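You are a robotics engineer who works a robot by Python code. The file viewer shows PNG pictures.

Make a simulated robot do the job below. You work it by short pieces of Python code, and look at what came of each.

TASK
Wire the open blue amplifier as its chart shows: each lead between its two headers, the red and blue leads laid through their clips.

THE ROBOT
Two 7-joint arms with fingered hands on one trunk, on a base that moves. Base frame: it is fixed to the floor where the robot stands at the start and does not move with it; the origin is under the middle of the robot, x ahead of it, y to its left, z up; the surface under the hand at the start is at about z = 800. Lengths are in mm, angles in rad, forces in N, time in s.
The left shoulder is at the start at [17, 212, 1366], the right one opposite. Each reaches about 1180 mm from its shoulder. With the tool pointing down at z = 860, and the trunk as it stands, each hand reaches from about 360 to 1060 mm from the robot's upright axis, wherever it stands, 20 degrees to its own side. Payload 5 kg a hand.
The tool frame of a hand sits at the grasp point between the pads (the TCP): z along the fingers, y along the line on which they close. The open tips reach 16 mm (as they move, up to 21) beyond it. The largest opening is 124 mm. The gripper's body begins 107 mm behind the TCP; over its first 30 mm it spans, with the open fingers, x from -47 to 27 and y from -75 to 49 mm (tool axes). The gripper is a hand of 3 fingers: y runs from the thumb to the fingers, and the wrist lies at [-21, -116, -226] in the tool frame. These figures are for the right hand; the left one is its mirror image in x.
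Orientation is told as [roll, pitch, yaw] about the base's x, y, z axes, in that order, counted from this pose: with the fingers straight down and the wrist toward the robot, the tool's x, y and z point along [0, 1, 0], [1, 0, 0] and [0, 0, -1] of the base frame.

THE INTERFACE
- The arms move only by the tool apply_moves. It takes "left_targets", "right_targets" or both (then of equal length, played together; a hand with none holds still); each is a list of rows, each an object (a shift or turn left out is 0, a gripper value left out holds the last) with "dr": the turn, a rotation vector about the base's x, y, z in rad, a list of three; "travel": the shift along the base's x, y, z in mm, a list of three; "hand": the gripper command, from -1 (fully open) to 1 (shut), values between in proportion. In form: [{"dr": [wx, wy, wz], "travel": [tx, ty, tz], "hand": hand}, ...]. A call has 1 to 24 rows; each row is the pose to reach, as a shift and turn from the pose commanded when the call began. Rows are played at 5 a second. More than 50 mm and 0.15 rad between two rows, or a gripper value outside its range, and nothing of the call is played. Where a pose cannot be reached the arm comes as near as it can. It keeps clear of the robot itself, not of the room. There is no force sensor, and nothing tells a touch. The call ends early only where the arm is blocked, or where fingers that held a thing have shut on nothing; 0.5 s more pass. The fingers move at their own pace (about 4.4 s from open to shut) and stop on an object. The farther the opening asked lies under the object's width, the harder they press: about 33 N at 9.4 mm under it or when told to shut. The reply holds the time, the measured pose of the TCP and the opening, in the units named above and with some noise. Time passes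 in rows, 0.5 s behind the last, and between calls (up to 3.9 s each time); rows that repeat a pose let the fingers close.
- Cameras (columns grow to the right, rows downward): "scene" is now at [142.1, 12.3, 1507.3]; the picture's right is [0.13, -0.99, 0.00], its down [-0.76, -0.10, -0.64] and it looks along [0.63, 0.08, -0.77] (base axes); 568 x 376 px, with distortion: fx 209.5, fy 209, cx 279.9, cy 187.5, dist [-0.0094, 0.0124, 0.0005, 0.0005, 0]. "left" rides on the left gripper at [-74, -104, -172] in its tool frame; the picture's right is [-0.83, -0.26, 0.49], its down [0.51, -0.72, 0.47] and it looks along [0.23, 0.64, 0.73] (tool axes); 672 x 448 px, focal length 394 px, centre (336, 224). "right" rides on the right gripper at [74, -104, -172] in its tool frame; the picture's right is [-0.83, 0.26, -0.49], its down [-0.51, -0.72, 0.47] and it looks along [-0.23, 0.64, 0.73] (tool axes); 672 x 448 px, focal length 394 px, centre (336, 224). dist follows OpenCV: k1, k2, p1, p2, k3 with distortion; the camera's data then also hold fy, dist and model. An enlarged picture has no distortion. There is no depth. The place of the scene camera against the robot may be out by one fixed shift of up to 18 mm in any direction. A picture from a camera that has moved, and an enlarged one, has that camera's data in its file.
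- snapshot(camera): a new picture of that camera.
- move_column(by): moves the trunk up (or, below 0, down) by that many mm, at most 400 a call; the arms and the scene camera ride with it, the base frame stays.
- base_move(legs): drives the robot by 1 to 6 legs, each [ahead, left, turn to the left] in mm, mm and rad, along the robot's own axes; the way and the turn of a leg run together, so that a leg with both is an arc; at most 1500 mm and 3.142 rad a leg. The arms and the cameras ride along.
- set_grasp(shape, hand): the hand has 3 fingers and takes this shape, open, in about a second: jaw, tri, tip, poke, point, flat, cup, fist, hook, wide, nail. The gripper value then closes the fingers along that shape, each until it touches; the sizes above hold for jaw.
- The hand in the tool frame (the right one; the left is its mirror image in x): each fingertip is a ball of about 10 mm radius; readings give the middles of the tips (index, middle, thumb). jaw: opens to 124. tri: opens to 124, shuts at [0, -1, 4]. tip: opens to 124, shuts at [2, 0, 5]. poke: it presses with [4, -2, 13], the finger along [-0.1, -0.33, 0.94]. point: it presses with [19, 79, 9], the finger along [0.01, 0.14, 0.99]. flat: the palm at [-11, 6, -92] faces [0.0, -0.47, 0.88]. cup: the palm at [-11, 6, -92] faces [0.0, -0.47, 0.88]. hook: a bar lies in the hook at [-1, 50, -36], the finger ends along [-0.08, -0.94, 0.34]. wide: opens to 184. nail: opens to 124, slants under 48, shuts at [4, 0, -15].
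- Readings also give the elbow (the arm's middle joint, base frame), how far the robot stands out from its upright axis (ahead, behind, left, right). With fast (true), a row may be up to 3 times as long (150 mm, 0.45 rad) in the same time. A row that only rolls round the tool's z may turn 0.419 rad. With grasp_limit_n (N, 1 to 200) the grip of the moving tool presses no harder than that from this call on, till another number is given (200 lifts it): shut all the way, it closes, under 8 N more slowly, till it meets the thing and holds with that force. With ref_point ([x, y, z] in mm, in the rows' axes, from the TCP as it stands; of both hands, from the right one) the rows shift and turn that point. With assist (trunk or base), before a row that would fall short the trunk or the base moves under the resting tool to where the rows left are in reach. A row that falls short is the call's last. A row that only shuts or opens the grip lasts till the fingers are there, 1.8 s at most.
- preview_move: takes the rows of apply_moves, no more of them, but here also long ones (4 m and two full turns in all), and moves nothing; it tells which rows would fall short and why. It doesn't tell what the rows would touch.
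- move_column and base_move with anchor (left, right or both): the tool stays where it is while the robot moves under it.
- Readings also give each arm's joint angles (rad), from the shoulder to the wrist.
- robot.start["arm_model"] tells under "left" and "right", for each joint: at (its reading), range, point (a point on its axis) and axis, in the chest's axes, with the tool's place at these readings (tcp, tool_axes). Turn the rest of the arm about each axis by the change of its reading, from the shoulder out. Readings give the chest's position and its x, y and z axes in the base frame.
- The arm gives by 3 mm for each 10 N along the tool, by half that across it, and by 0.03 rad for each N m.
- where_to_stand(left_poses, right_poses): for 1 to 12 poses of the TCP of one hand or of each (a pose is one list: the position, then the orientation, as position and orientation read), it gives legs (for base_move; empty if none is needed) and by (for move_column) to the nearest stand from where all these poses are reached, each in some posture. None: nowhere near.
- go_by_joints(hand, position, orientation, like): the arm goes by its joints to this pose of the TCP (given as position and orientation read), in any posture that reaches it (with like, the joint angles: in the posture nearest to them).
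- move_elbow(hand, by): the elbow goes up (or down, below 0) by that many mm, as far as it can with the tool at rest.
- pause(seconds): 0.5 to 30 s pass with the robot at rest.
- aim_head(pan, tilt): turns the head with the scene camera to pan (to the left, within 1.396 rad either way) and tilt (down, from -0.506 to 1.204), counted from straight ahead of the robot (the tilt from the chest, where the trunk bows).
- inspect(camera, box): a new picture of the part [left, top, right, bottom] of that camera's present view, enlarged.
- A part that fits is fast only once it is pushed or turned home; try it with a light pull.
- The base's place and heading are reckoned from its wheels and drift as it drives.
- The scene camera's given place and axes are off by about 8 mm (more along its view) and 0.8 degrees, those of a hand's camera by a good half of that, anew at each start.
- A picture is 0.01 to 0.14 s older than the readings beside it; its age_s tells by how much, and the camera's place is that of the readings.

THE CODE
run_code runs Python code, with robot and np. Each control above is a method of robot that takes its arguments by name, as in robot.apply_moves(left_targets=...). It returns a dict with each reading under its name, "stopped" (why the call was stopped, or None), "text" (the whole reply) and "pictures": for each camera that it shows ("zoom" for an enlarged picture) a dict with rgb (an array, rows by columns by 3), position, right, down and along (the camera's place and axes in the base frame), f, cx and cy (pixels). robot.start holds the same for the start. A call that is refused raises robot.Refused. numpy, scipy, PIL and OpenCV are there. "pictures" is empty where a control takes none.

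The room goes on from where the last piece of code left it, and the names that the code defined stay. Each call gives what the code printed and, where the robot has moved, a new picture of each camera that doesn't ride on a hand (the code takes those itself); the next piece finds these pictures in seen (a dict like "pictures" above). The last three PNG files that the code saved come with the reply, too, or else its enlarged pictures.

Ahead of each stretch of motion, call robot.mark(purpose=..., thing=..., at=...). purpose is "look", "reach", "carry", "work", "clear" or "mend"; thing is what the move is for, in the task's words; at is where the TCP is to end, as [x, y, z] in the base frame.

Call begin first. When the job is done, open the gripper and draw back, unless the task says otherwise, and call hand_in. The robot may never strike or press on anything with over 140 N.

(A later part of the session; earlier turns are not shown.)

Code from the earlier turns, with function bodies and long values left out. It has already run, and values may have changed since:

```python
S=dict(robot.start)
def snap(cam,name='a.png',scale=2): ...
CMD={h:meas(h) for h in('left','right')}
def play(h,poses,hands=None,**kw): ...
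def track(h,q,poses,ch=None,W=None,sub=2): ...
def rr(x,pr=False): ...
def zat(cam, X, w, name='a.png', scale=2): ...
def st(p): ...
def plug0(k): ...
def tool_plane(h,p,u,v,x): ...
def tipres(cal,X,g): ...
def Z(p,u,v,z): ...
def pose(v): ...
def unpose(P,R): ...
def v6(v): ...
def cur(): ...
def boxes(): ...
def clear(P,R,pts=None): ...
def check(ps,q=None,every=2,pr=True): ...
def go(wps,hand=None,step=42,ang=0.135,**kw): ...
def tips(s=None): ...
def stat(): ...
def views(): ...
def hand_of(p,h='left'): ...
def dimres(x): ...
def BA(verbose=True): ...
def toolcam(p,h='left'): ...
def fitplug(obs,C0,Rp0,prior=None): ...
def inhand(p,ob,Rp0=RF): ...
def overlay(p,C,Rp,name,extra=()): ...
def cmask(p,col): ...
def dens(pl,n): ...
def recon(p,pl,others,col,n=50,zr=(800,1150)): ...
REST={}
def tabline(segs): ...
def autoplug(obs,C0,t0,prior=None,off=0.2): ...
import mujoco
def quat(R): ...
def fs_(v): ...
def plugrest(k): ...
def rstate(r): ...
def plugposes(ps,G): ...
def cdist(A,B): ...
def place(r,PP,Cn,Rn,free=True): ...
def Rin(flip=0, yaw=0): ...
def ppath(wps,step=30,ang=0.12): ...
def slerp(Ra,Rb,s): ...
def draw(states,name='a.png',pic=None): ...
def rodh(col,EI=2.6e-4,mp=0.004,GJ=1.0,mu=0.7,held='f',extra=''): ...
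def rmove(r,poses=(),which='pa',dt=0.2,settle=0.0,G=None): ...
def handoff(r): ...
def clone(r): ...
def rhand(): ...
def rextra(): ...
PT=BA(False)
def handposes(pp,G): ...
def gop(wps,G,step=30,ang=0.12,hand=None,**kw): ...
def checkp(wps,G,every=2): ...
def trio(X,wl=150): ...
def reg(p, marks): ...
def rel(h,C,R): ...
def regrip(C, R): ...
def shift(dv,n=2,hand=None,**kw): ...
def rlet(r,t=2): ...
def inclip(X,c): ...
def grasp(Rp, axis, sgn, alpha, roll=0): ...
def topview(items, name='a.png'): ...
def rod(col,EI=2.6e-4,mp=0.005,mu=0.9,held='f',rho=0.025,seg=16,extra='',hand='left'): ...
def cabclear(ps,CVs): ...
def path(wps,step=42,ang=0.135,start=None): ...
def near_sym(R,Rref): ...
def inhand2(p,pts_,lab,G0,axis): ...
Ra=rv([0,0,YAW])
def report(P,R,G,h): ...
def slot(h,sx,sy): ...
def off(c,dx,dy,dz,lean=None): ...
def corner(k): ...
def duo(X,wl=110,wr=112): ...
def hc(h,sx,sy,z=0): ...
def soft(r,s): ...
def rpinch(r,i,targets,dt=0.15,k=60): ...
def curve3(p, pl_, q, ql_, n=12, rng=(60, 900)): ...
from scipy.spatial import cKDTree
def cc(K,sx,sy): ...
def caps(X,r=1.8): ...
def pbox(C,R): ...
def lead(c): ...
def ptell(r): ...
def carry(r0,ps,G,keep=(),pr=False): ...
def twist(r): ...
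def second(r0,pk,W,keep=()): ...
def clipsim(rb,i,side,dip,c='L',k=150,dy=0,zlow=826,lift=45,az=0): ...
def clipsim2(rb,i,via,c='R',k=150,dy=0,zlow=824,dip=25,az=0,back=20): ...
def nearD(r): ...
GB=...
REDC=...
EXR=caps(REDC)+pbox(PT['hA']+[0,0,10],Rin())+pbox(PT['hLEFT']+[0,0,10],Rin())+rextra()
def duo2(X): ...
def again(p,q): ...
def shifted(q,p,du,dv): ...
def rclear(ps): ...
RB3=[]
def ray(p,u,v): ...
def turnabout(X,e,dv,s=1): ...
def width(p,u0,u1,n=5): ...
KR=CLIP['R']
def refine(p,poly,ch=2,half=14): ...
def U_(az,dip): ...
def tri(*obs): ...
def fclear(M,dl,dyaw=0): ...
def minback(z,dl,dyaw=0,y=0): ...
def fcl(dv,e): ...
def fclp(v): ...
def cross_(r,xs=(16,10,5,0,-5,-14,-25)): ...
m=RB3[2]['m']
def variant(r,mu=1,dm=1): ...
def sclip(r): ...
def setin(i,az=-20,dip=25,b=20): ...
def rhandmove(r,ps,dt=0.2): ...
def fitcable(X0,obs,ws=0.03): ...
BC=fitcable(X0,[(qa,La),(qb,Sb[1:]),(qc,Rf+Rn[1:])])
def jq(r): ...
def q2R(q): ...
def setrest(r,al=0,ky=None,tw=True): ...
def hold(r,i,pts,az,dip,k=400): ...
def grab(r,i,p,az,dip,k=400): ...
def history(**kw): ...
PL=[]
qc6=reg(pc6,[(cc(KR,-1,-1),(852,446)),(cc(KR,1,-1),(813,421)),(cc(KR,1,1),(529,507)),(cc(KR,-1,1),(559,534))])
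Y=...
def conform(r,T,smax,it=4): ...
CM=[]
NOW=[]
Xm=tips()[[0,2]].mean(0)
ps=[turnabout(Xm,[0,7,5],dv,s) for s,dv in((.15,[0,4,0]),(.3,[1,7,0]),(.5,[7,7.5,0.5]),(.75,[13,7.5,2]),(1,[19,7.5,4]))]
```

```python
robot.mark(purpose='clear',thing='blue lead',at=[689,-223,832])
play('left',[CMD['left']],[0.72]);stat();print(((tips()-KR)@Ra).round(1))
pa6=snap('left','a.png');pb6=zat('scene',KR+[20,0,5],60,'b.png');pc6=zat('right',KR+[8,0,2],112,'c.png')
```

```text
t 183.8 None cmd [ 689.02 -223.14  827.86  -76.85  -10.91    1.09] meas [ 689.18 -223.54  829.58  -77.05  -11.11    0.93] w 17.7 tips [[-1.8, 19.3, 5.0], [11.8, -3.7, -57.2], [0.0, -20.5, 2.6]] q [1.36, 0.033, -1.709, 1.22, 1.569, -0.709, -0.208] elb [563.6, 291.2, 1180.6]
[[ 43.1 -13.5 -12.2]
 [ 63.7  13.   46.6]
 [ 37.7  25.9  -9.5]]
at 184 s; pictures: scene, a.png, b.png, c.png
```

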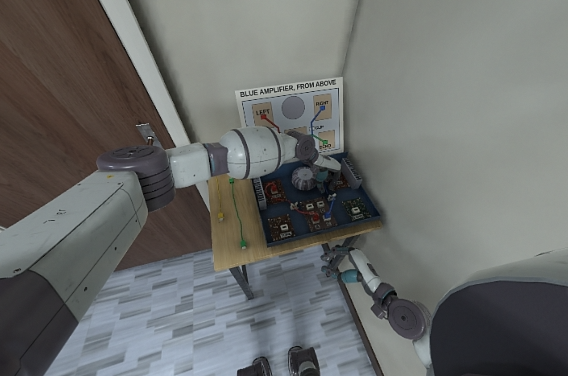

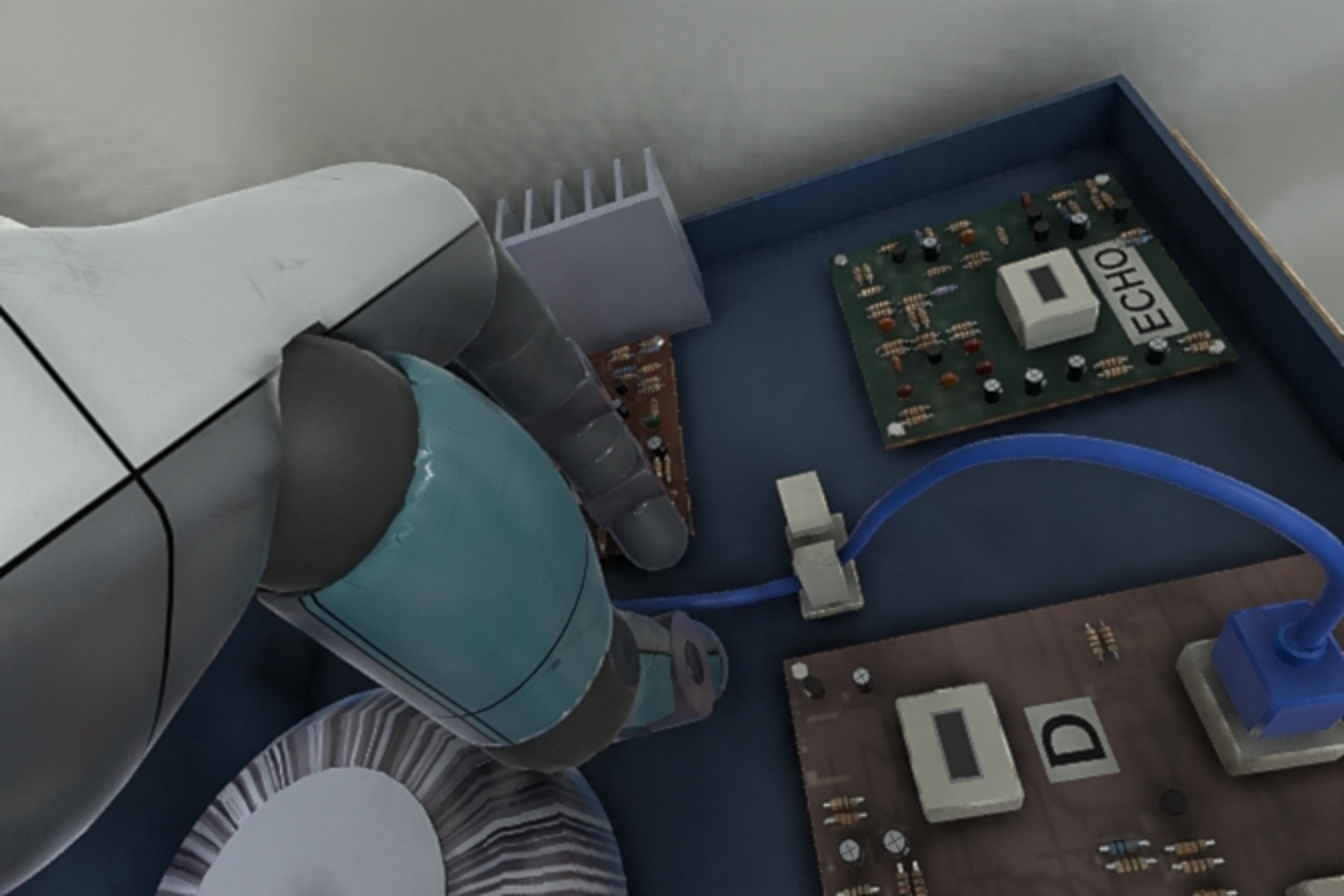

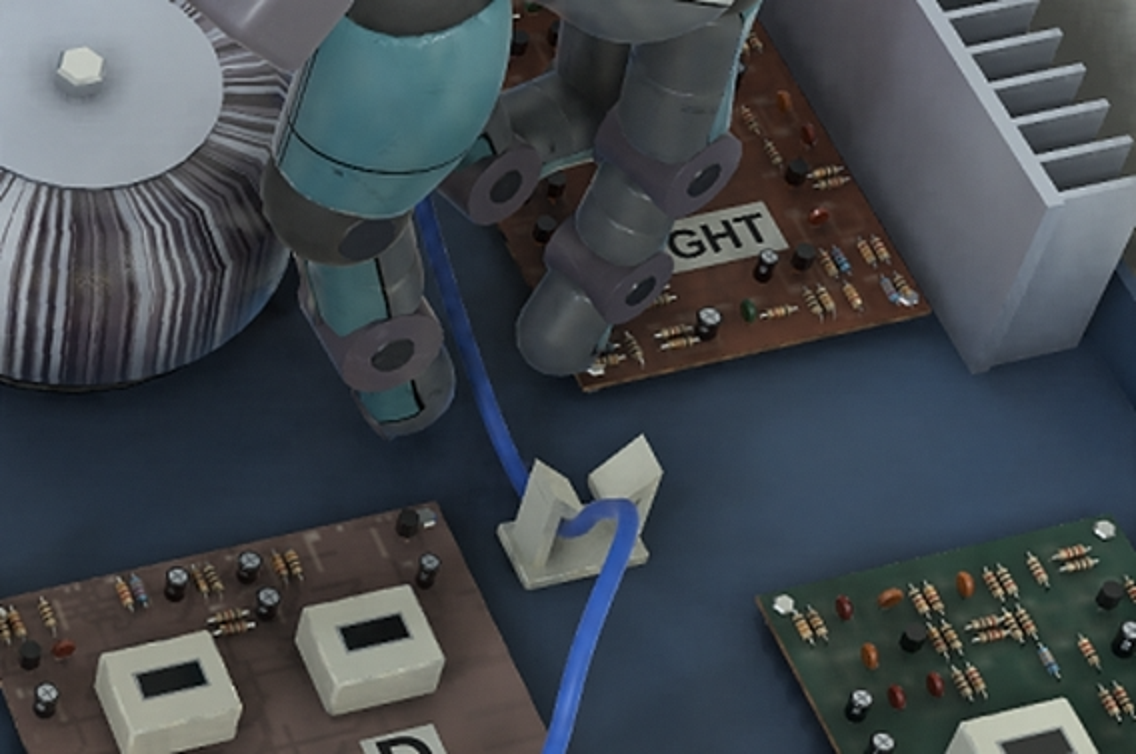

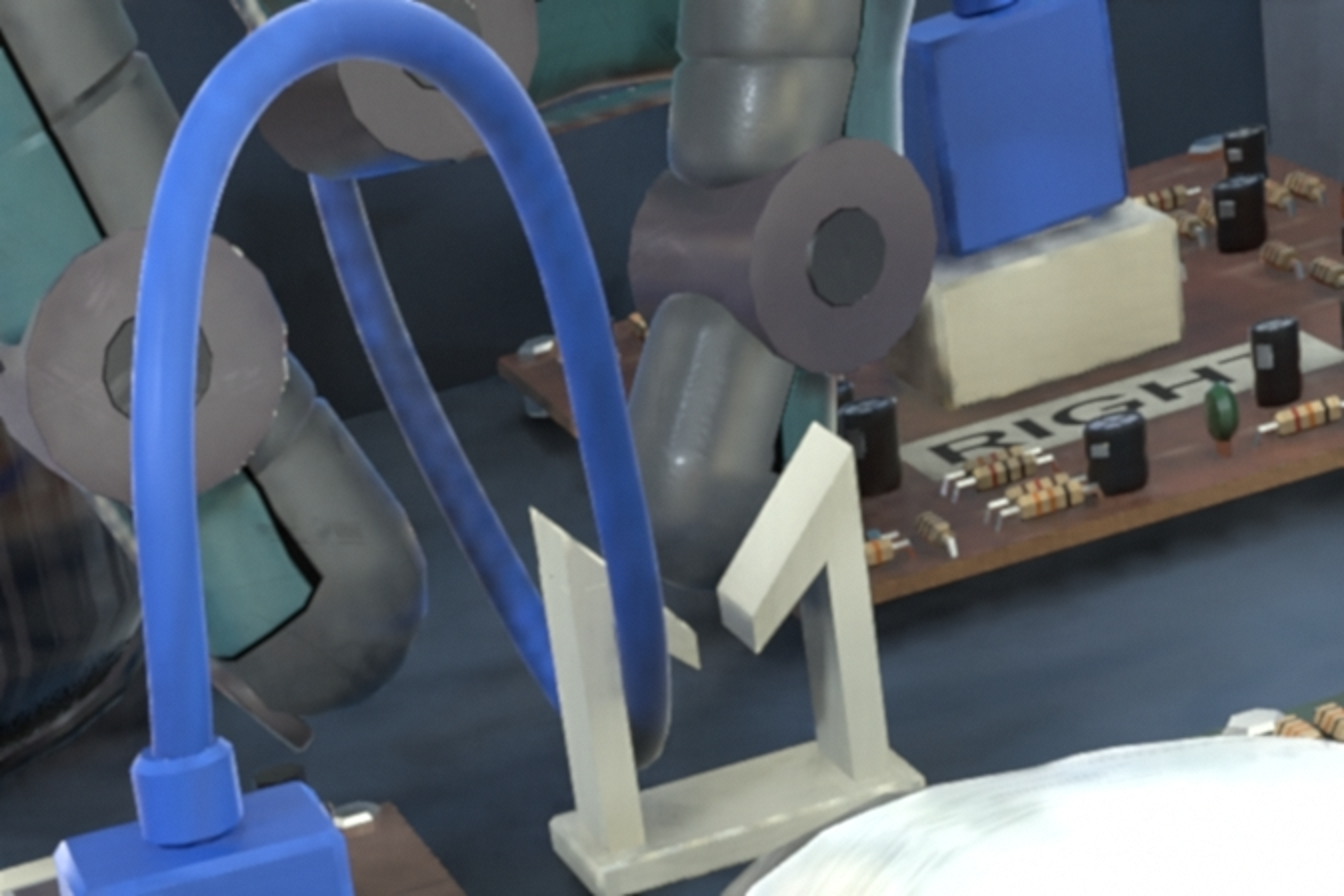

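```python
print(GB); print(robot.start['arm_model']['left']['range']); print([(k,plugrest(k)) for k in('Gf','Gn')]); print(REST['G'].round())
```

```text
(col, EI=0.00026, mp=0.005, mu=0.9, held='f', rho=0.025, seg=16, extra='', hand='left')
(array([ 0.18, -0.05,  6.23]), array([[ 0.79,  0.  ,  0.62],
       [ 0.  , -1.  ,  0.  ],
       [ 0.62,  0.  , -0.79]]))
[[-1.15192, 2.96706], [-0.40143, 2.56563], [-2.56563, 2.56563], [0.03491, 2.51327], [-2.86234, 2.86234], [-2.00713, 2.00713], [-3.00197, 3.00197]]
[('Gf', (array([839.62, 151.56, 806.37]), array([[ 1.  , -0.03,  0.  ],
       [ 0.03,  1.  ,  0.  ],
       [ 0.  ,  0.  ,  1.  ]]))), ('Gn', (array([541.63, 144.33, 806.37]), array([[-1.  ,  0.05,  0.  ],
       [-0.05, -1.  ,  0.  ],
       [ 0.  ,  0.  ,  1.  ]])))]
[[827. 153.]
 [808. 151.]
 [776. 153.]
 [723. 148.]
 [682. 144.]
 [658. 144.]
 [635. 140.]
 [610. 140.]
 [586. 144.]
 [563. 144.]]
at 184 s; pictures: none, as the robot has not moved
```

```python
r,kw,y=NOW[3];r1=variant(r);hold(r1,12,[[19,y+3,-17.5]],-12,30);hold(r1,12,[[19,y+6.5,-17.5],[29,y+6.5,-15]],-9,26);hold(r1,12,[[38,y+6.5,-12]]*3,-9,22);setrest(r1,**kw);rlet(r1,2);RBL=r1
qa6=reg(pa6,[(slot('hD',-1,-1),(968,707)),(slot('hD',-1,1),(985,777)),(slot('hD',1,-1),(932,712)),(slot('hD',1,1),(948,783)),(cc(KR,1,-1),(776,480)),(cc(KR,-1,-1),(815,471))])
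qb6=reg(pb6,[(cc(KR,-1,-1),(663,471)),(cc(KR,1,-1),(643,433)),(cc(KR,1,1),(536,458)),(cc(KR,-1,1),(555,496))]);qc6=again(pc6,qc6)
Xm_=rstate(r1)[0]
Y=fitcable(Xm_[[0,1,2,4,6,7,8,9,10,12,14,16]],[(qa6,[(620,604),(700,601),(790,588),(850,552),(880,512),(930,474),(990,451),(1060,447),(1150,465),(1230,494),(1310,535),(1335,580),(1310,630)]),(qb6,[(425,210),(455,320),(485,405),(520,480),(575,527),(615,508),(628,530),(605,590),(580,660),(560,745)]),(qc6,[(335,190),(380,330),(450,480),(540,670),(645,690),(630,560),(590,350),(540,180),(480,70),(390,28),(280,65),(195,180),(165,400),(182,740)])])
BLUEC=np.vstack([Y[::3],Xm_[17:]+(Y[-1]-Xm_[16])*np.linspace(.9,0,9)[:,None]]);print(BLUEC.round().astype(int).tolist())
q0=np.array(S['left_joint angles'])
for nm,v in(('D-52',[*(PT['hD']+[0,0,12]),-88,-52]),('D-45',[*(PT['hD']+[0,0,12]),-88,-45]),('E35',[*(PT['hECHO']+[0,0,12]),-88,35]),('E43',[*(PT['hECHO']+[0,0,12]),-88,43]),('E52',[*(PT['hECHO']+[0,0,12]),-88,52]),('E-52',[*(PT['hECHO']+[0,0,12]),-88,-52]),('hi',[650,-200,1200,-88,20])):
    ps=path([[660,-220,950,-85,v[4]/2],v]);print(nm);check(ps,every=99);print('   right',rclear(ps[-1:]),'blue',cabclear(ps[-1:],[BLUEC]),'red',cabclear(ps[-1:],[REDC]))
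```

```text
left reg [-1.05  0.43  0.58 -0.19 -0.75  0.3 ] res [-2.58  0.15 -0.44 -0.04  0.    0.45  1.75 -0.38  0.54  0.22  0.05 -0.06]
scene reg [ 0.15 -0.14 -0.01  0.39  0.43 -0.07] res [-0.17  0.1  -0.09  0.32  0.14 -0.23  0.22 -0.28]
rms 0.27
[[567, -179, 859], [566, -181, 871], [569, -182, 881], [577, -187, 888], [587, -195, 892], [598, -204, 890], [608, -211, 884], [616, -216, 874], [625, -219, 862], [633, -221, 849], [639, -223, 837], [643, -223, 827], [653, -221, 823], [664, -220, 823], [674, -220, 824], [685, -220, 827], [696, -219, 831], [707, -219, 837], [718, -218, 843], [729, -218, 847], [745, -219, 861], [753, -222, 874], [758, -229, 888], [758, -240, 897], [752, -255, 898], [748, -268, 893], [743, -279, 883], [741, -284, 869], [740, -284, 853]]
D-52
7 [ 627 -175  842  -88  -52    0] [ 1.18 -0.06 -1.46  0.76  2.17 -1.34 -0.66] [ 526  246 1115] err 0.0 [(4, 'chart', 18), (10, 'trafo', 8)]
   right [170] blue [(8, 1)] red [(54, 5)]
D-45
6 [ 627 -175  842  -88  -45    0] [ 1.2  -0.   -1.49  0.91  2.1  -1.23 -0.63] [ 533  274 1120] err 0.0 [(18, 'trafo', 9), (20, 'floor', 5)]
   right [170] blue [(8, 1)] red [(54, 5)]
E35
8 [ 571 -295  842  -88   35    0] [ 1.36 -0.11 -1.94  1.65  0.26 -0.97  0.54] [ 554  228 1173] err 0.0 [(20, 'floor', 0), (33, 'table', 0)]
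   right [19] blue [(61, 7)] red [(111, 7)]
E43
8 [ 571 -295  842  -88   43    0] [ 1.34 -0.13 -1.98  1.66  0.11 -1.06  0.57] [ 548  218 1165] err 0.0 [(20, 'floor', 0), (29, 'wallF', 6)]
   right [-5] blue [(65, 7)] red [(112, 7)]
E52
9 [ 571 -295  842  -88   52    0] [ 1.32 -0.16 -2.04  1.66 -0.05 -1.16  0.59] [ 541  205 1156] err 0.0 [(20, 'floor', 0), (24, 'wallF', 2)]
   right [-32] blue [(68, 6)] red [(113, 7)]
E-52
7 [ 571 -295  842  -88  -52    0] [ 1.16 -0.26 -1.48  0.65  2.14 -1.26 -0.62] [ 500  153 1116] err 0.0 [(11, 'sinkR', 13), (20, 'floor', 5)]
   right [150] blue [(16, 7)] red [(112, 7)]
hi
9 [ 650 -200 1200  -88   20    0] [ 1.91  0.17 -1.61  1.84  1.27 -0.93  0.17] [ 594  356 1442] err 0.0 [(145, 'roomR', 4), (311, 'chart', 5)]
   right [378] blue [(302, 0)] red [(322, 5)]
at 184 s; pictures: none, as the robot has not moved
```

```python
Cg=np.array([839.6,155,806.4])
def reachW(ln,ro=0): return [[692,-222,880,-78,-10,1],[705,-170,950,-82,0,0],[770,20,960,-86,22,0],[815,150,885,-88,ln-3,ro],[Cg[0]-2-8,Cg[1],835,-88,ln,ro]]
for ln in(38,42,46):
    ps=path(reachW(ln)+[[Cg[0]-2,Cg[1],808,-88,ln,0]]);print(ln,len(ps));qs=track('left',S['left_joint angles'],ps);print(np.array(qs)[6:].round(2))
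```

```text
38 15
[[ 1.61  0.42 -1.77  1.73  1.2  -0.67 -0.11]
 [ 1.61  0.49 -1.79  1.77  1.14 -0.64 -0.14]
 [ 1.61  0.56 -1.8   1.81  1.08 -0.6  -0.17]
 [ 1.6   0.62 -1.81  1.82  1.03 -0.56 -0.21]
 [ 1.58  0.68 -1.83  1.82  0.98 -0.5  -0.25]
 [ 1.55  0.72 -1.84  1.81  0.92 -0.44 -0.29]
 [ 1.48  0.74 -1.83  1.76  0.82 -0.38 -0.29]
 [ 1.39  0.72 -1.78  1.7   0.7  -0.34 -0.28]
 [ 1.34  0.69 -1.78  1.61  0.68 -0.28 -0.29]]
42 15
[[ 1.61  0.42 -1.77  1.73  1.21 -0.67 -0.12]
 [ 1.61  0.49 -1.78  1.77  1.15 -0.64 -0.14]
 [ 1.61  0.56 -1.79  1.81  1.08 -0.61 -0.17]
 [ 1.59  0.63 -1.8   1.83  0.99 -0.56 -0.19]
 [ 1.56  0.69 -1.81  1.84  0.89 -0.51 -0.21]
 [ 1.51  0.74 -1.8   1.83  0.78 -0.45 -0.22]
 [ 1.42  0.76 -1.77  1.79  0.64 -0.4  -0.22]
 [ 1.32  0.74 -1.72  1.72  0.52 -0.35 -0.2 ]
 [ 1.27  0.7  -1.71  1.63  0.49 -0.3  -0.21]]
46 15
[[ 1.61  0.42 -1.77  1.73  1.22 -0.67 -0.13]
 [ 1.61  0.49 -1.78  1.77  1.16 -0.64 -0.15]
 [ 1.61  0.56 -1.79  1.81  1.07 -0.61 -0.17]
 [ 1.58  0.63 -1.8   1.84  0.95 -0.57 -0.17]
 [ 1.54  0.7  -1.79  1.86  0.81 -0.52 -0.17]
 [ 1.46  0.75 -1.77  1.85  0.65 -0.47 -0.17]
 [ 1.36  0.77 -1.71  1.81  0.48 -0.41 -0.15]
 [ 1.25  0.75 -1.66  1.73  0.36 -0.37 -0.14]
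 [ 1.2   0.71 -1.64  1.64  0.32 -0.31 -0.14]]
at 184 s; pictures: none, as the robot has not moved
```

```python
def plugin(h): return pbox(PT[h]+[0,0,10],Rin(0))
EXB=caps(BLUEC)+plugin('hC')+plugin('hRIGHT')
def Gfor(pk,C,Rq): P_,R_=pose(pk);return R_.T@(C-P_),R_.T@Rq
pkG=[837.6,155,811,-88.3,45,0]
def simcarry(r0,ps,G,kw=None,pr=2,keep=(),which=0):
    r=variant(r0,r0['m'].geom_friction[0,0]);its=[]
    for i,pp in enumerate(plugposes(ps,G)):
        rmove(r,[pp],which,G=G)
        if kw: setrest(r,**kw)
        if pr and i%pr==pr-1: print(i,pp[0].round(),ptell(r))
        if i in keep: its.append((rstate(r),ps[i]))
    rmove(r,settle=1.5);its.append((rstate(r),ps[-1]));return r,its
RG=rod('G',1.8e-4,.005,1.0,'f',extra=EXR+EXB+lead('Y'));print(RG['n'],ptell(RG))
GG=Gfor(pkG,Cg,plugrest('Gf')[1]);YLD=dict(al=1,ky=1/43)
W=[[815,153,860,-88,45],[740,148,965,-88,45],[650,135,1060,-88,45],[625,90,1160,-85,45],[625,-60,1200,-75,40],[625,-195,1190,-65,35]]
ps=path(W,start=pkG);print(len(ps));r1,its=simcarry(RG,ps,GG,YLD,keep=(5,9,13));print(ptell(r1));topview(its)
```

```text
17 free plug [542. 144. 806.] head -177 pitch 0 roll 0 tw 0
18
1 [804. 152. 878.] free plug [531. 146. 806.] head 176 pitch 0 roll -0 tw 5
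3 [756. 149. 943.] free plug [531. 145. 807.] head 177 pitch 5 roll -0 tw -4
5 [ 700.  144. 1000.] free plug [531. 145. 807.] head 177 pitch -1 roll -0 tw -10
7 [ 650.  134. 1061.] free plug [520. 146. 816.] head 175 pitch -57 roll -0 tw -7
9 [ 630.  107. 1133.] free plug [601. 107. 867.] head -15 pitch -78 roll 162 tw -1
11 [ 627.   43. 1177.] free plug [524.  46. 919.] head -171 pitch -80 roll 2 tw 0
13 [ 627.  -35. 1194.] free plug [568. -46. 932.] head -48 pitch -85 roll 120 tw -1
15 [ 626. -115. 1194.] free plug [ 562. -137.  935.] head -76 pitch -86 roll 84 tw 0
17 [ 626. -195. 1185.] free plug [ 539. -213.  932.] head -158 pitch -85 roll 1 tw 0
free plug [ 553. -221.  929.] head -114 pitch -87 roll 39 tw 1
at 184 s; pictures: a.png
```

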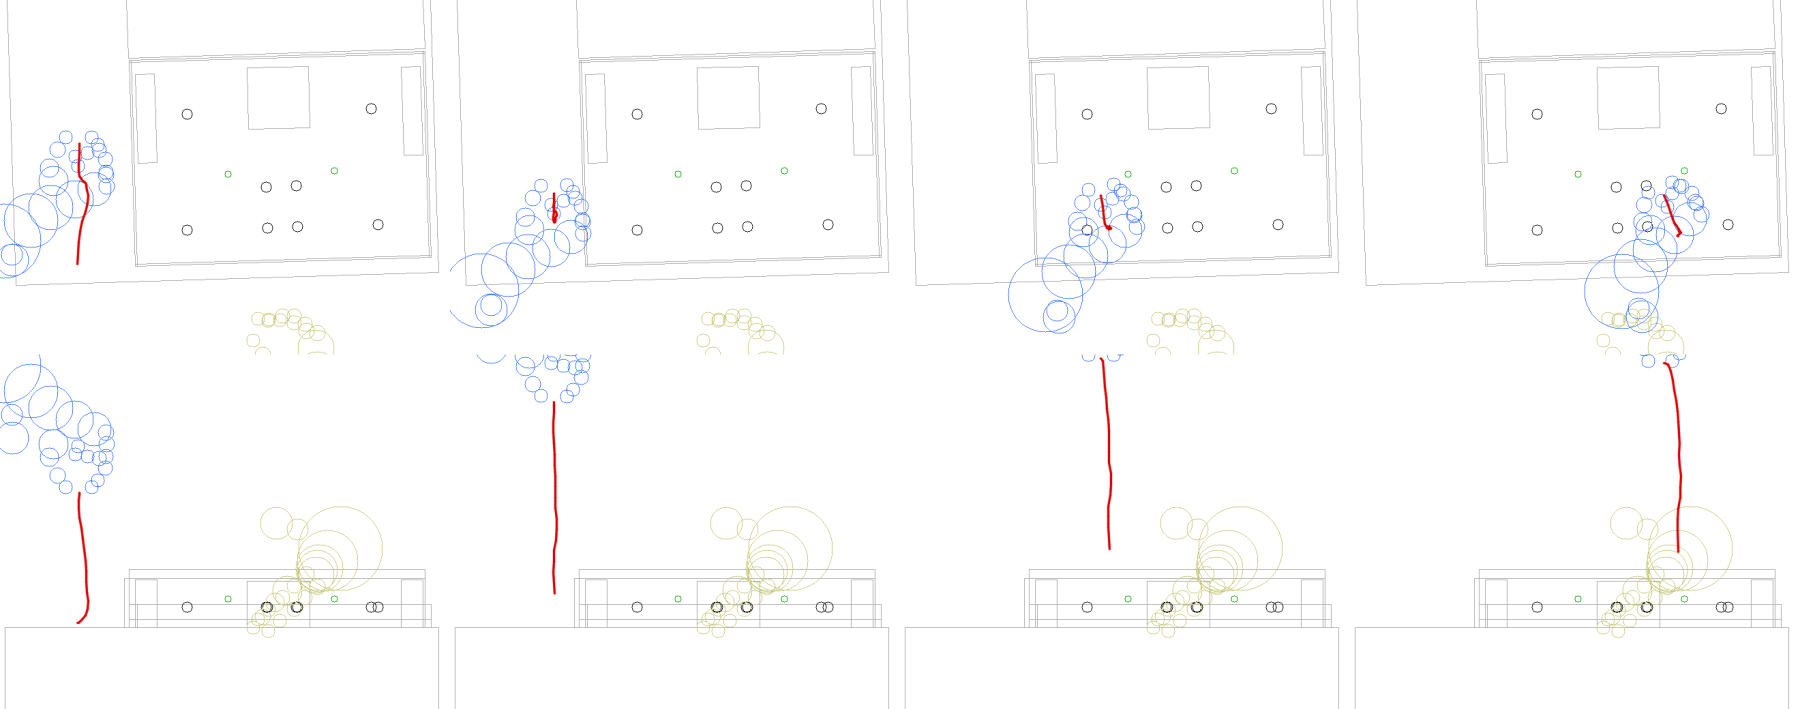

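```python
hD=[*(PT['hD']+[0,0,10]),-88.3,-45,0];P_,R_=pose(hD);hD[:3]=np.array(hD[:3])*2-(P_+R_@GG[0]);print(hD)
W0=[[815,153,860,-88,45],[740,148,965,-88,45],[655,138,1055,-88,43],[615,105,1140,-88,35],[630,-10,1165,-88,5]]
def landing(Wx,r0=RG,kw=YLD,pr=0):
    ps=path(W0+Wx[:1],start=pkG);r,its=simcarry(r0,ps,GG,kw,pr=pr);a=ptell(r)
    ps=path(Wx[1:]+[[*hD[:2],hD[2]+30,*hD[3:]],hD],step=25,start=Wx[0]);r,it2=simcarry(r,ps,GG,kw,pr=pr);print(Wx[0],a,'\n   ->',ptell(r),'top',rstate(r)[0][:,2].max().round());return r,its+it2
RES=[];its=[]
for Wx in([[660,-245,1085,-88,-38],[655,-245,985,-88,-43]],[[680,-255,1085,-88,-38],[680,-255,985,-88,-43]],[[660,-215,1085,-70,-38],[660,-215,985,-70,-43]],[[670,-300,1085,-70,-38],[660,-300,985,-70,-43]]):
    r,it=landing(Wx);RES.append(r);its.append(it[-1])
topview(its)
```

```text
[np.float64(631.7436923621705), np.float64(-174.65327745444117), np.float64(841.5422856886698), -88.3, -45, 0]
[660, -245, 1085, -88, -38] free plug [ 611. -205.  860.] head 63 pitch -85 roll -105 tw 3 
   -> free plug [ 642. -210.  830.] head 4 pitch -66 roll 91 tw -89 top 906.0
[680, -255, 1085, -88, -38] free plug [ 622. -205.  862.] head 91 pitch -81 roll -73 tw 3 
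   -> free plug [ 637. -210.  835.] head 9 pitch -63 roll 155 tw -139 top 921.0
[660, -215, 1085, -70, -38] free plug [ 608. -204.  859.] head 50 pitch -86 roll -139 tw 1 
   -> free plug [ 639. -210.  831.] head 2 pitch -63 roll 71 tw -79 top 914.0
[670, -300, 1085, -70, -38] free plug [ 587. -202.  908.] head 87 pitch -41 roll -77 tw 2 
   -> free plug [ 595. -169.  825.] head 34 pitch 4 roll -180 tw -31 top 896.0
at 184 s; pictures: a.png
```

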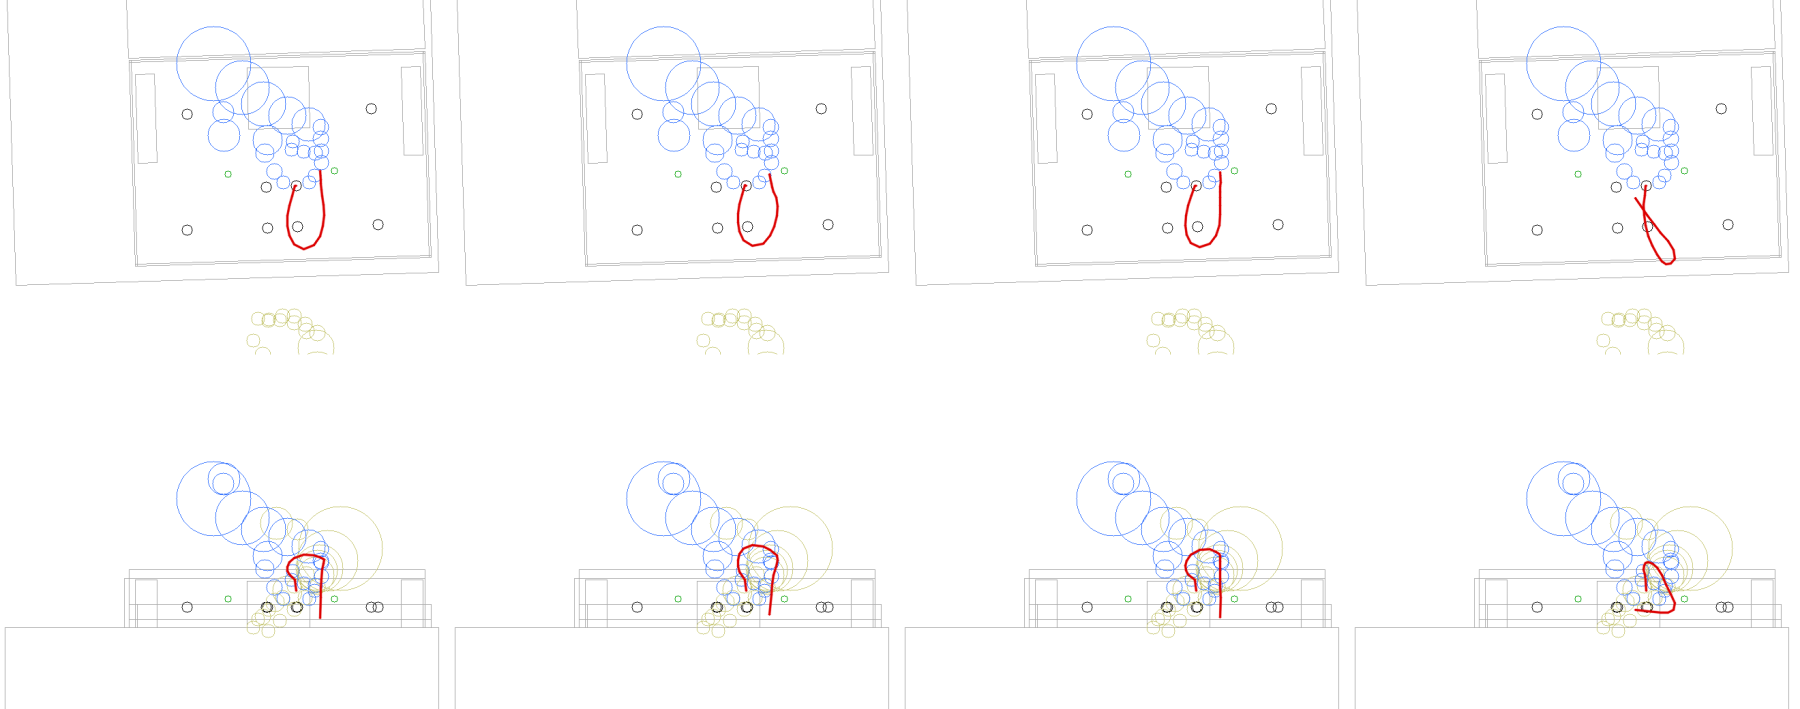

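```python
W0=[[815,153,860,-88,45],[740,148,965,-88,45],[655,138,1055,-88,45],[615,105,1150,-88,45],[612,-30,1195,-88,45]]
RGs=[(RG,YLD),(RG,None),(rod('G',2.8e-4,.005,1.0,'f',extra=EXR+EXB+lead('Y')),YLD),(rod('G',2.8e-4,.004,.6,'f',extra=EXR+EXB+lead('Y')),dict(al=1,ky=1/55))]
def landing(Wx,r0=RG,kw=YLD,pr=0):
    ps=path(W0+Wx[:1],start=pkG);r,its=simcarry(r0,ps,GG,kw,pr=pr);a=rstate(r)[1].round()
    ps=path(Wx[1:]+[[*hD[:2],hD[2]+30,*hD[3:]],hD],step=25,start=Wx[0]);r,it2=simcarry(r,ps,GG,kw,pr=pr);print('  ',a,'->',ptell(r),'top',rstate(r)[0][:,2].max().round());return r,its+it2
for Wx,nm in(([[630,-275,1190,-88,42],[630,-270,1085,-88,35],[660,-235,990,-88,-5],[645,-195,915,-88,-38]],'a.png'),([[630,-320,1190,-75,42],[625,-315,1085,-70,35],[650,-255,1000,-70,-5],[640,-195,915,-82,-38]],'b.png'),([[620,-245,1190,-75,42],[610,-232,1085,-70,35],[655,-200,1000,-70,-5],[645,-180,915,-82,-38]],'c.png')):
    its=[];print(Wx)
    for r0_,kw in RGs: r,it=landing(Wx,r0_,kw);its.append(it[-1])
    topview(its,nm)
```

```text
[[630, -275, 1190, -88, 42], [630, -270, 1085, -88, 35], [660, -235, 990, -88, -5], [645, -195, 915, -88, -38]]
   [ 570. -265.  923.] -> free plug [ 539. -260.  829.] head -46 pitch -13 roll 96 tw -8 top 907.0
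   [ 565. -267.  925.] -> free plug [ 537. -258.  828.] head -51 pitch -14 roll 90 tw 2 top 913.0
   [ 565. -264.  930.] -> free plug [ 545. -258.  831.] head -40 pitch -27 roll 105 tw -19 top 928.0
   [ 561. -266.  927.] -> free plug [ 547. -256.  829.] head -44 pitch -5 roll 127 tw -34 top 908.0
[[630, -320, 1190, -75, 42], [625, -315, 1085, -70, 35], [650, -255, 1000, -70, -5], [640, -195, 915, -82, -38]]
   [ 594. -326.  922.] -> free plug [ 547. -341.  826.] head -62 pitch -0 roll 90 tw -54 top 893.0
   [ 591. -329.  924.] -> free plug [ 553. -341.  825.] head -58 pitch -35 roll 18 tw -3 top 918.0
   [ 547. -336.  932.] -> free plug [ 554. -347.  827.] head -72 pitch -54 roll 0 tw -14 top 929.0
   [ 529. -329.  933.] -> free plug [ 543. -343.  825.] head -59 pitch -34 roll 21 tw -3 top 912.0
[[620, -245, 1190, -75, 42], [610, -232, 1085, -70, 35], [655, -200, 1000, -70, -5], [645, -180, 915, -82, -38]]
   [ 530. -243.  927.] -> free plug [ 528. -277.  844.] head 21 pitch -90 roll 159 tw -52 top 952.0
   [ 523. -247.  931.] -> free plug [ 508. -261.  817.] head 32 pitch -88 roll 179 tw -40 top 936.0
   [ 539. -247.  932.] -> free plug [ 513. -271.  844.] head -92 pitch -90 roll 45 tw -38 top 950.0
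   [ 565. -246.  926.] -> free plug [ 460. -191.  709.] head -162 pitch -75 roll 13 tw -5 top 881.0
at 184 s; pictures: a.png, b.png, c.png
```

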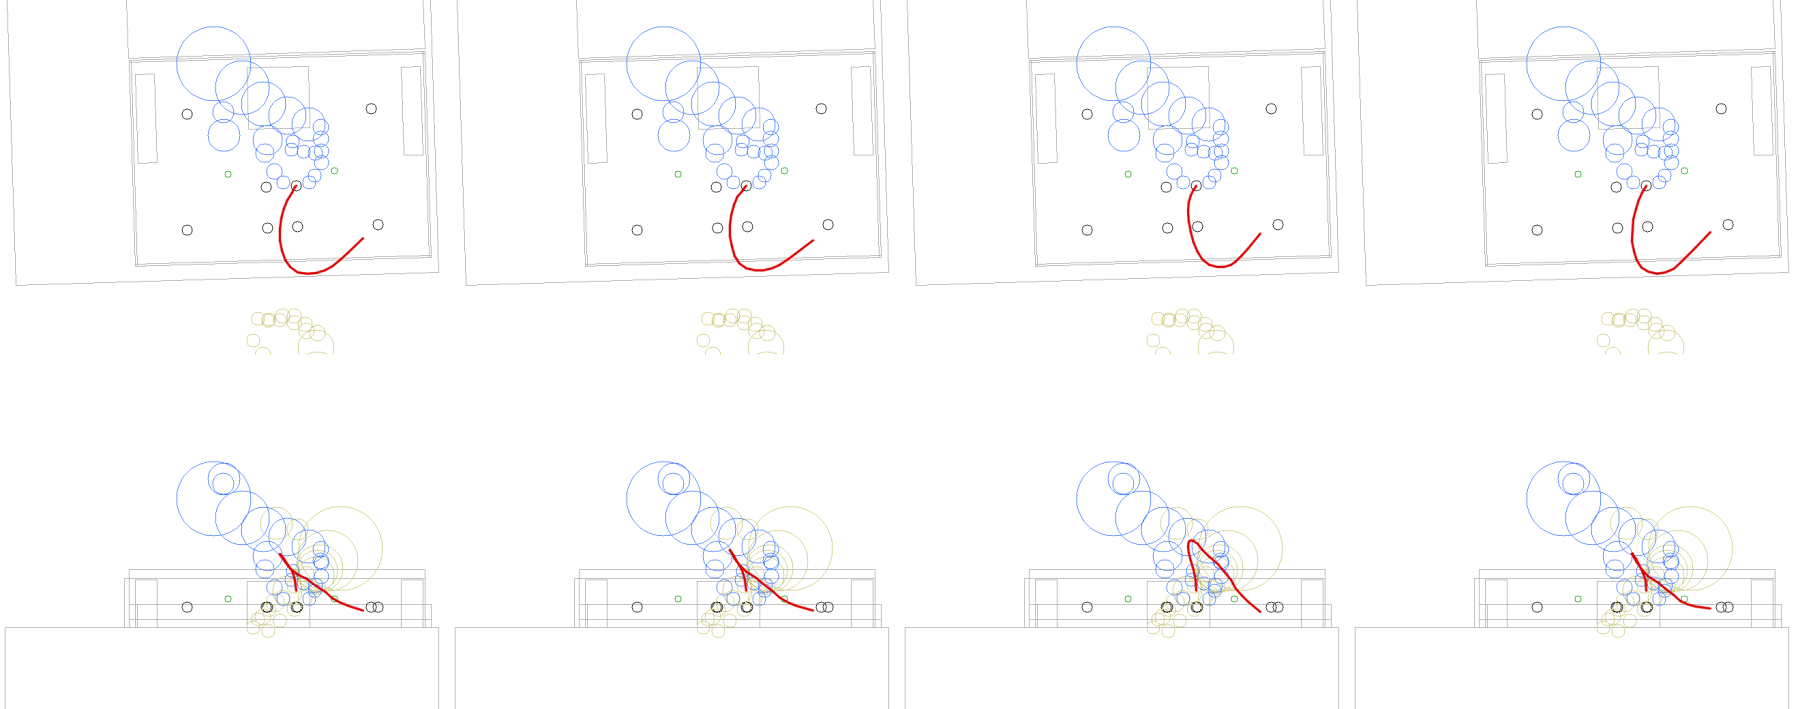

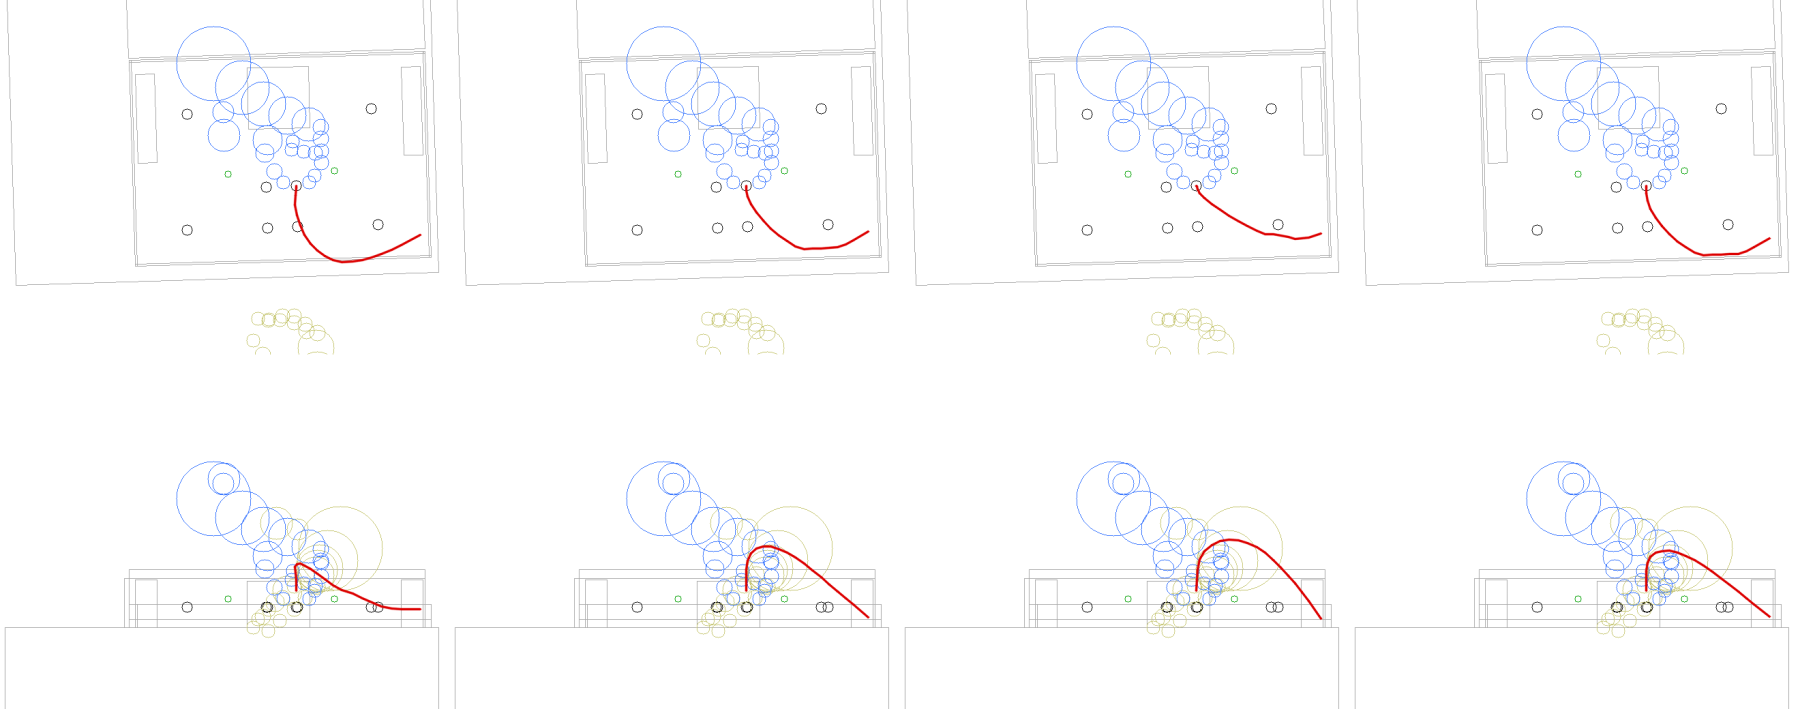

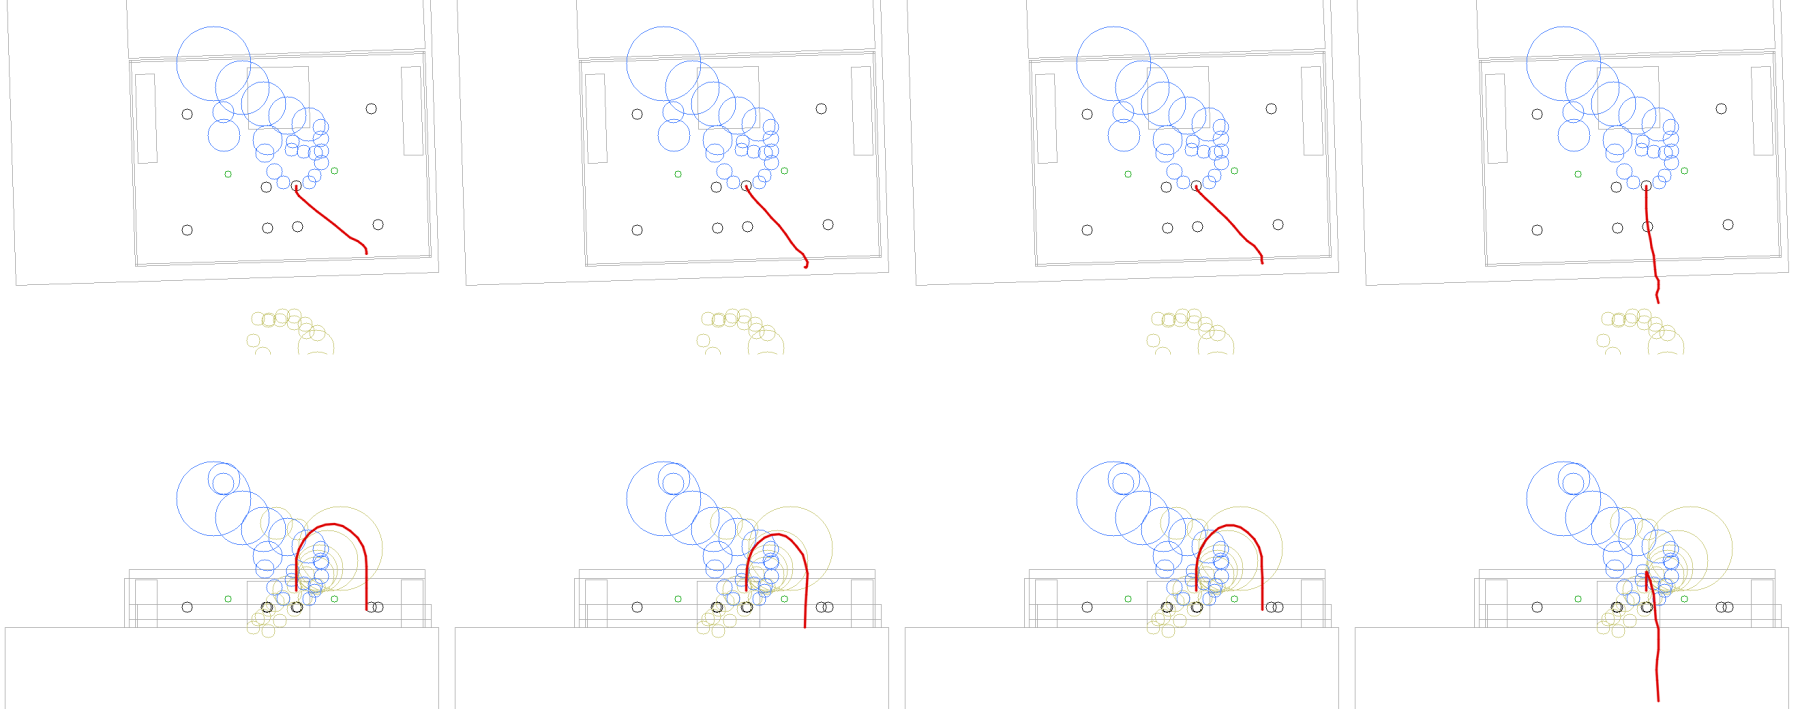

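```python
def over(h,G,yaw,lean):
    v=[*(PT[h]+[0,0,10]),yaw,lean,0];P_,R_=pose(v);v[:3]=np.array(v[:3])*2-(P_+R_@G[0]);return np.array(v)
def touch(r):
    X=dens(rstate(r)[0],200);return [int(cKDTree(dens(c,300)).query(X)[0].min()) for c in(REDC,BLUEC)]
def landing(Wx,end,r0=RG,kw=YLD,pr=0,keep=(),mid=(612,-30,1195,-60,45)):
    ps=path(W0[:-1]+[list(mid)]+Wx[:1],start=pkG);r,its=simcarry(r0,ps,GG,kw,pr=pr);rmove(r,settle=3);a=rstate(r)[1].round()
    ps=path(Wx[1:]+[end+[0,0,30,0,0,0],end],step=25,start=Wx[0]);r,it2=simcarry(r,ps,GG,kw,pr=pr,keep=keep);print('  ',len(ps),a,'->',ptell(r),'top',rstate(r)[0][:,2].max().round(),touch(r));return r,its+it2
eD=over('hD',GG,-88.3,-45);eE=over('hECHO',GG,-88.3,-45)
for Wx,end,nm,mid in(([[648,-265,1190,-5,45],[648,-265,1090,-5,42],[645,-200,1010,-10,25],[638,-170,930,-55,-15]],eD,'a.png',(612,-30,1195,-55,45)),
                  ([[625,-250,1190,-5,45],[622,-262,1090,-5,42],[635,-200,1010,-10,25],[638,-170,930,-55,-15]],eD,'b.png',(612,-30,1195,-55,45)),
                  ([[660,-165,1190,-190,45],[660,-165,1090,-190,42],[630,-225,1010,-175,20],[590,-280,930,-125,-15]],eE,'c.png',(612,-30,1195,-135,45))):
    its=[];print(Wx)
    for r0_,kw in RGs: r,it=landing(Wx,end,r0_,kw,mid=mid);its.append(it[-1])
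    topview(its,nm)
```

```text
[[648, -265, 1190, -5, 45], [648, -265, 1090, -5, 42], [645, -200, 1010, -10, 25], [638, -170, 930, -55, -15]]
   24 [ 641. -322.  921.] -> free plug [ 635. -304.  824.] head -12 pitch -17 roll 86 tw -45 top 906.0 [64, 15]
   24 [ 644. -330.  923.] -> free plug [ 635. -311.  824.] head -14 pitch -18 roll 85 tw -50 top 913.0 [69, 19]
   24 [ 629. -357.  932.] -> free plug [ 623. -346.  827.] head -30 pitch -52 roll 0 tw -11 top 930.0 [74, 30]
   24 [ 628. -358.  930.] -> free plug [ 615. -343.  825.] head -26 pitch -27 roll 24 tw -8 top 910.0 [69, 14]
[[625, -250, 1190, -5, 45], [622, -262, 1090, -5, 42], [635, -200, 1010, -10, 25], [638, -170, 930, -55, -15]]
   24 [ 620. -308.  921.] -> free plug [ 609. -304.  826.] head -28 pitch 0 roll 90 tw -30 top 897.0 [54, 13]
   24 [ 623. -316.  923.] -> free plug [ 606. -310.  826.] head -27 pitch -0 roll 90 tw -37 top 904.0 [61, 15]
   24 [ 607. -341.  931.] -> free plug [ 605. -346.  829.] head -46 pitch -68 roll 0 tw -23 top 935.0 [74, 33]
   24 [ 602. -340.  929.] -> free plug [ 589. -342.  826.] head -36 pitch -35 roll 27 tw -10 top 916.0 [69, 19]
[[660, -165, 1190, -190, 45], [660, -165, 1090, -190, 42], [630, -225, 1010, -175, 20], [590, -280, 930, -125, -15]]
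   24 [667. -90. 923.] -> free plug [ 643. -106.  824.] head 32 pitch -0 roll -0 tw 20 top 884.0 [19, 23]
   24 [665. -85. 925.] -> free plug [ 645. -102.  826.] head 28 pitch -9 roll -0 tw 41 top 899.0 [10, 14]
   24 [678. -76. 931.] -> free plug [665. -90. 826.] head 32 pitch -21 roll 42 tw 23 top 897.0 [29, 5]
   24 [674. -86. 927.] -> free plug [663. -83. 825.] head 40 pitch -22 roll 27 tw 38 top 889.0 [25, 3]
at 184 s; pictures: a.png, b.png, c.png
```

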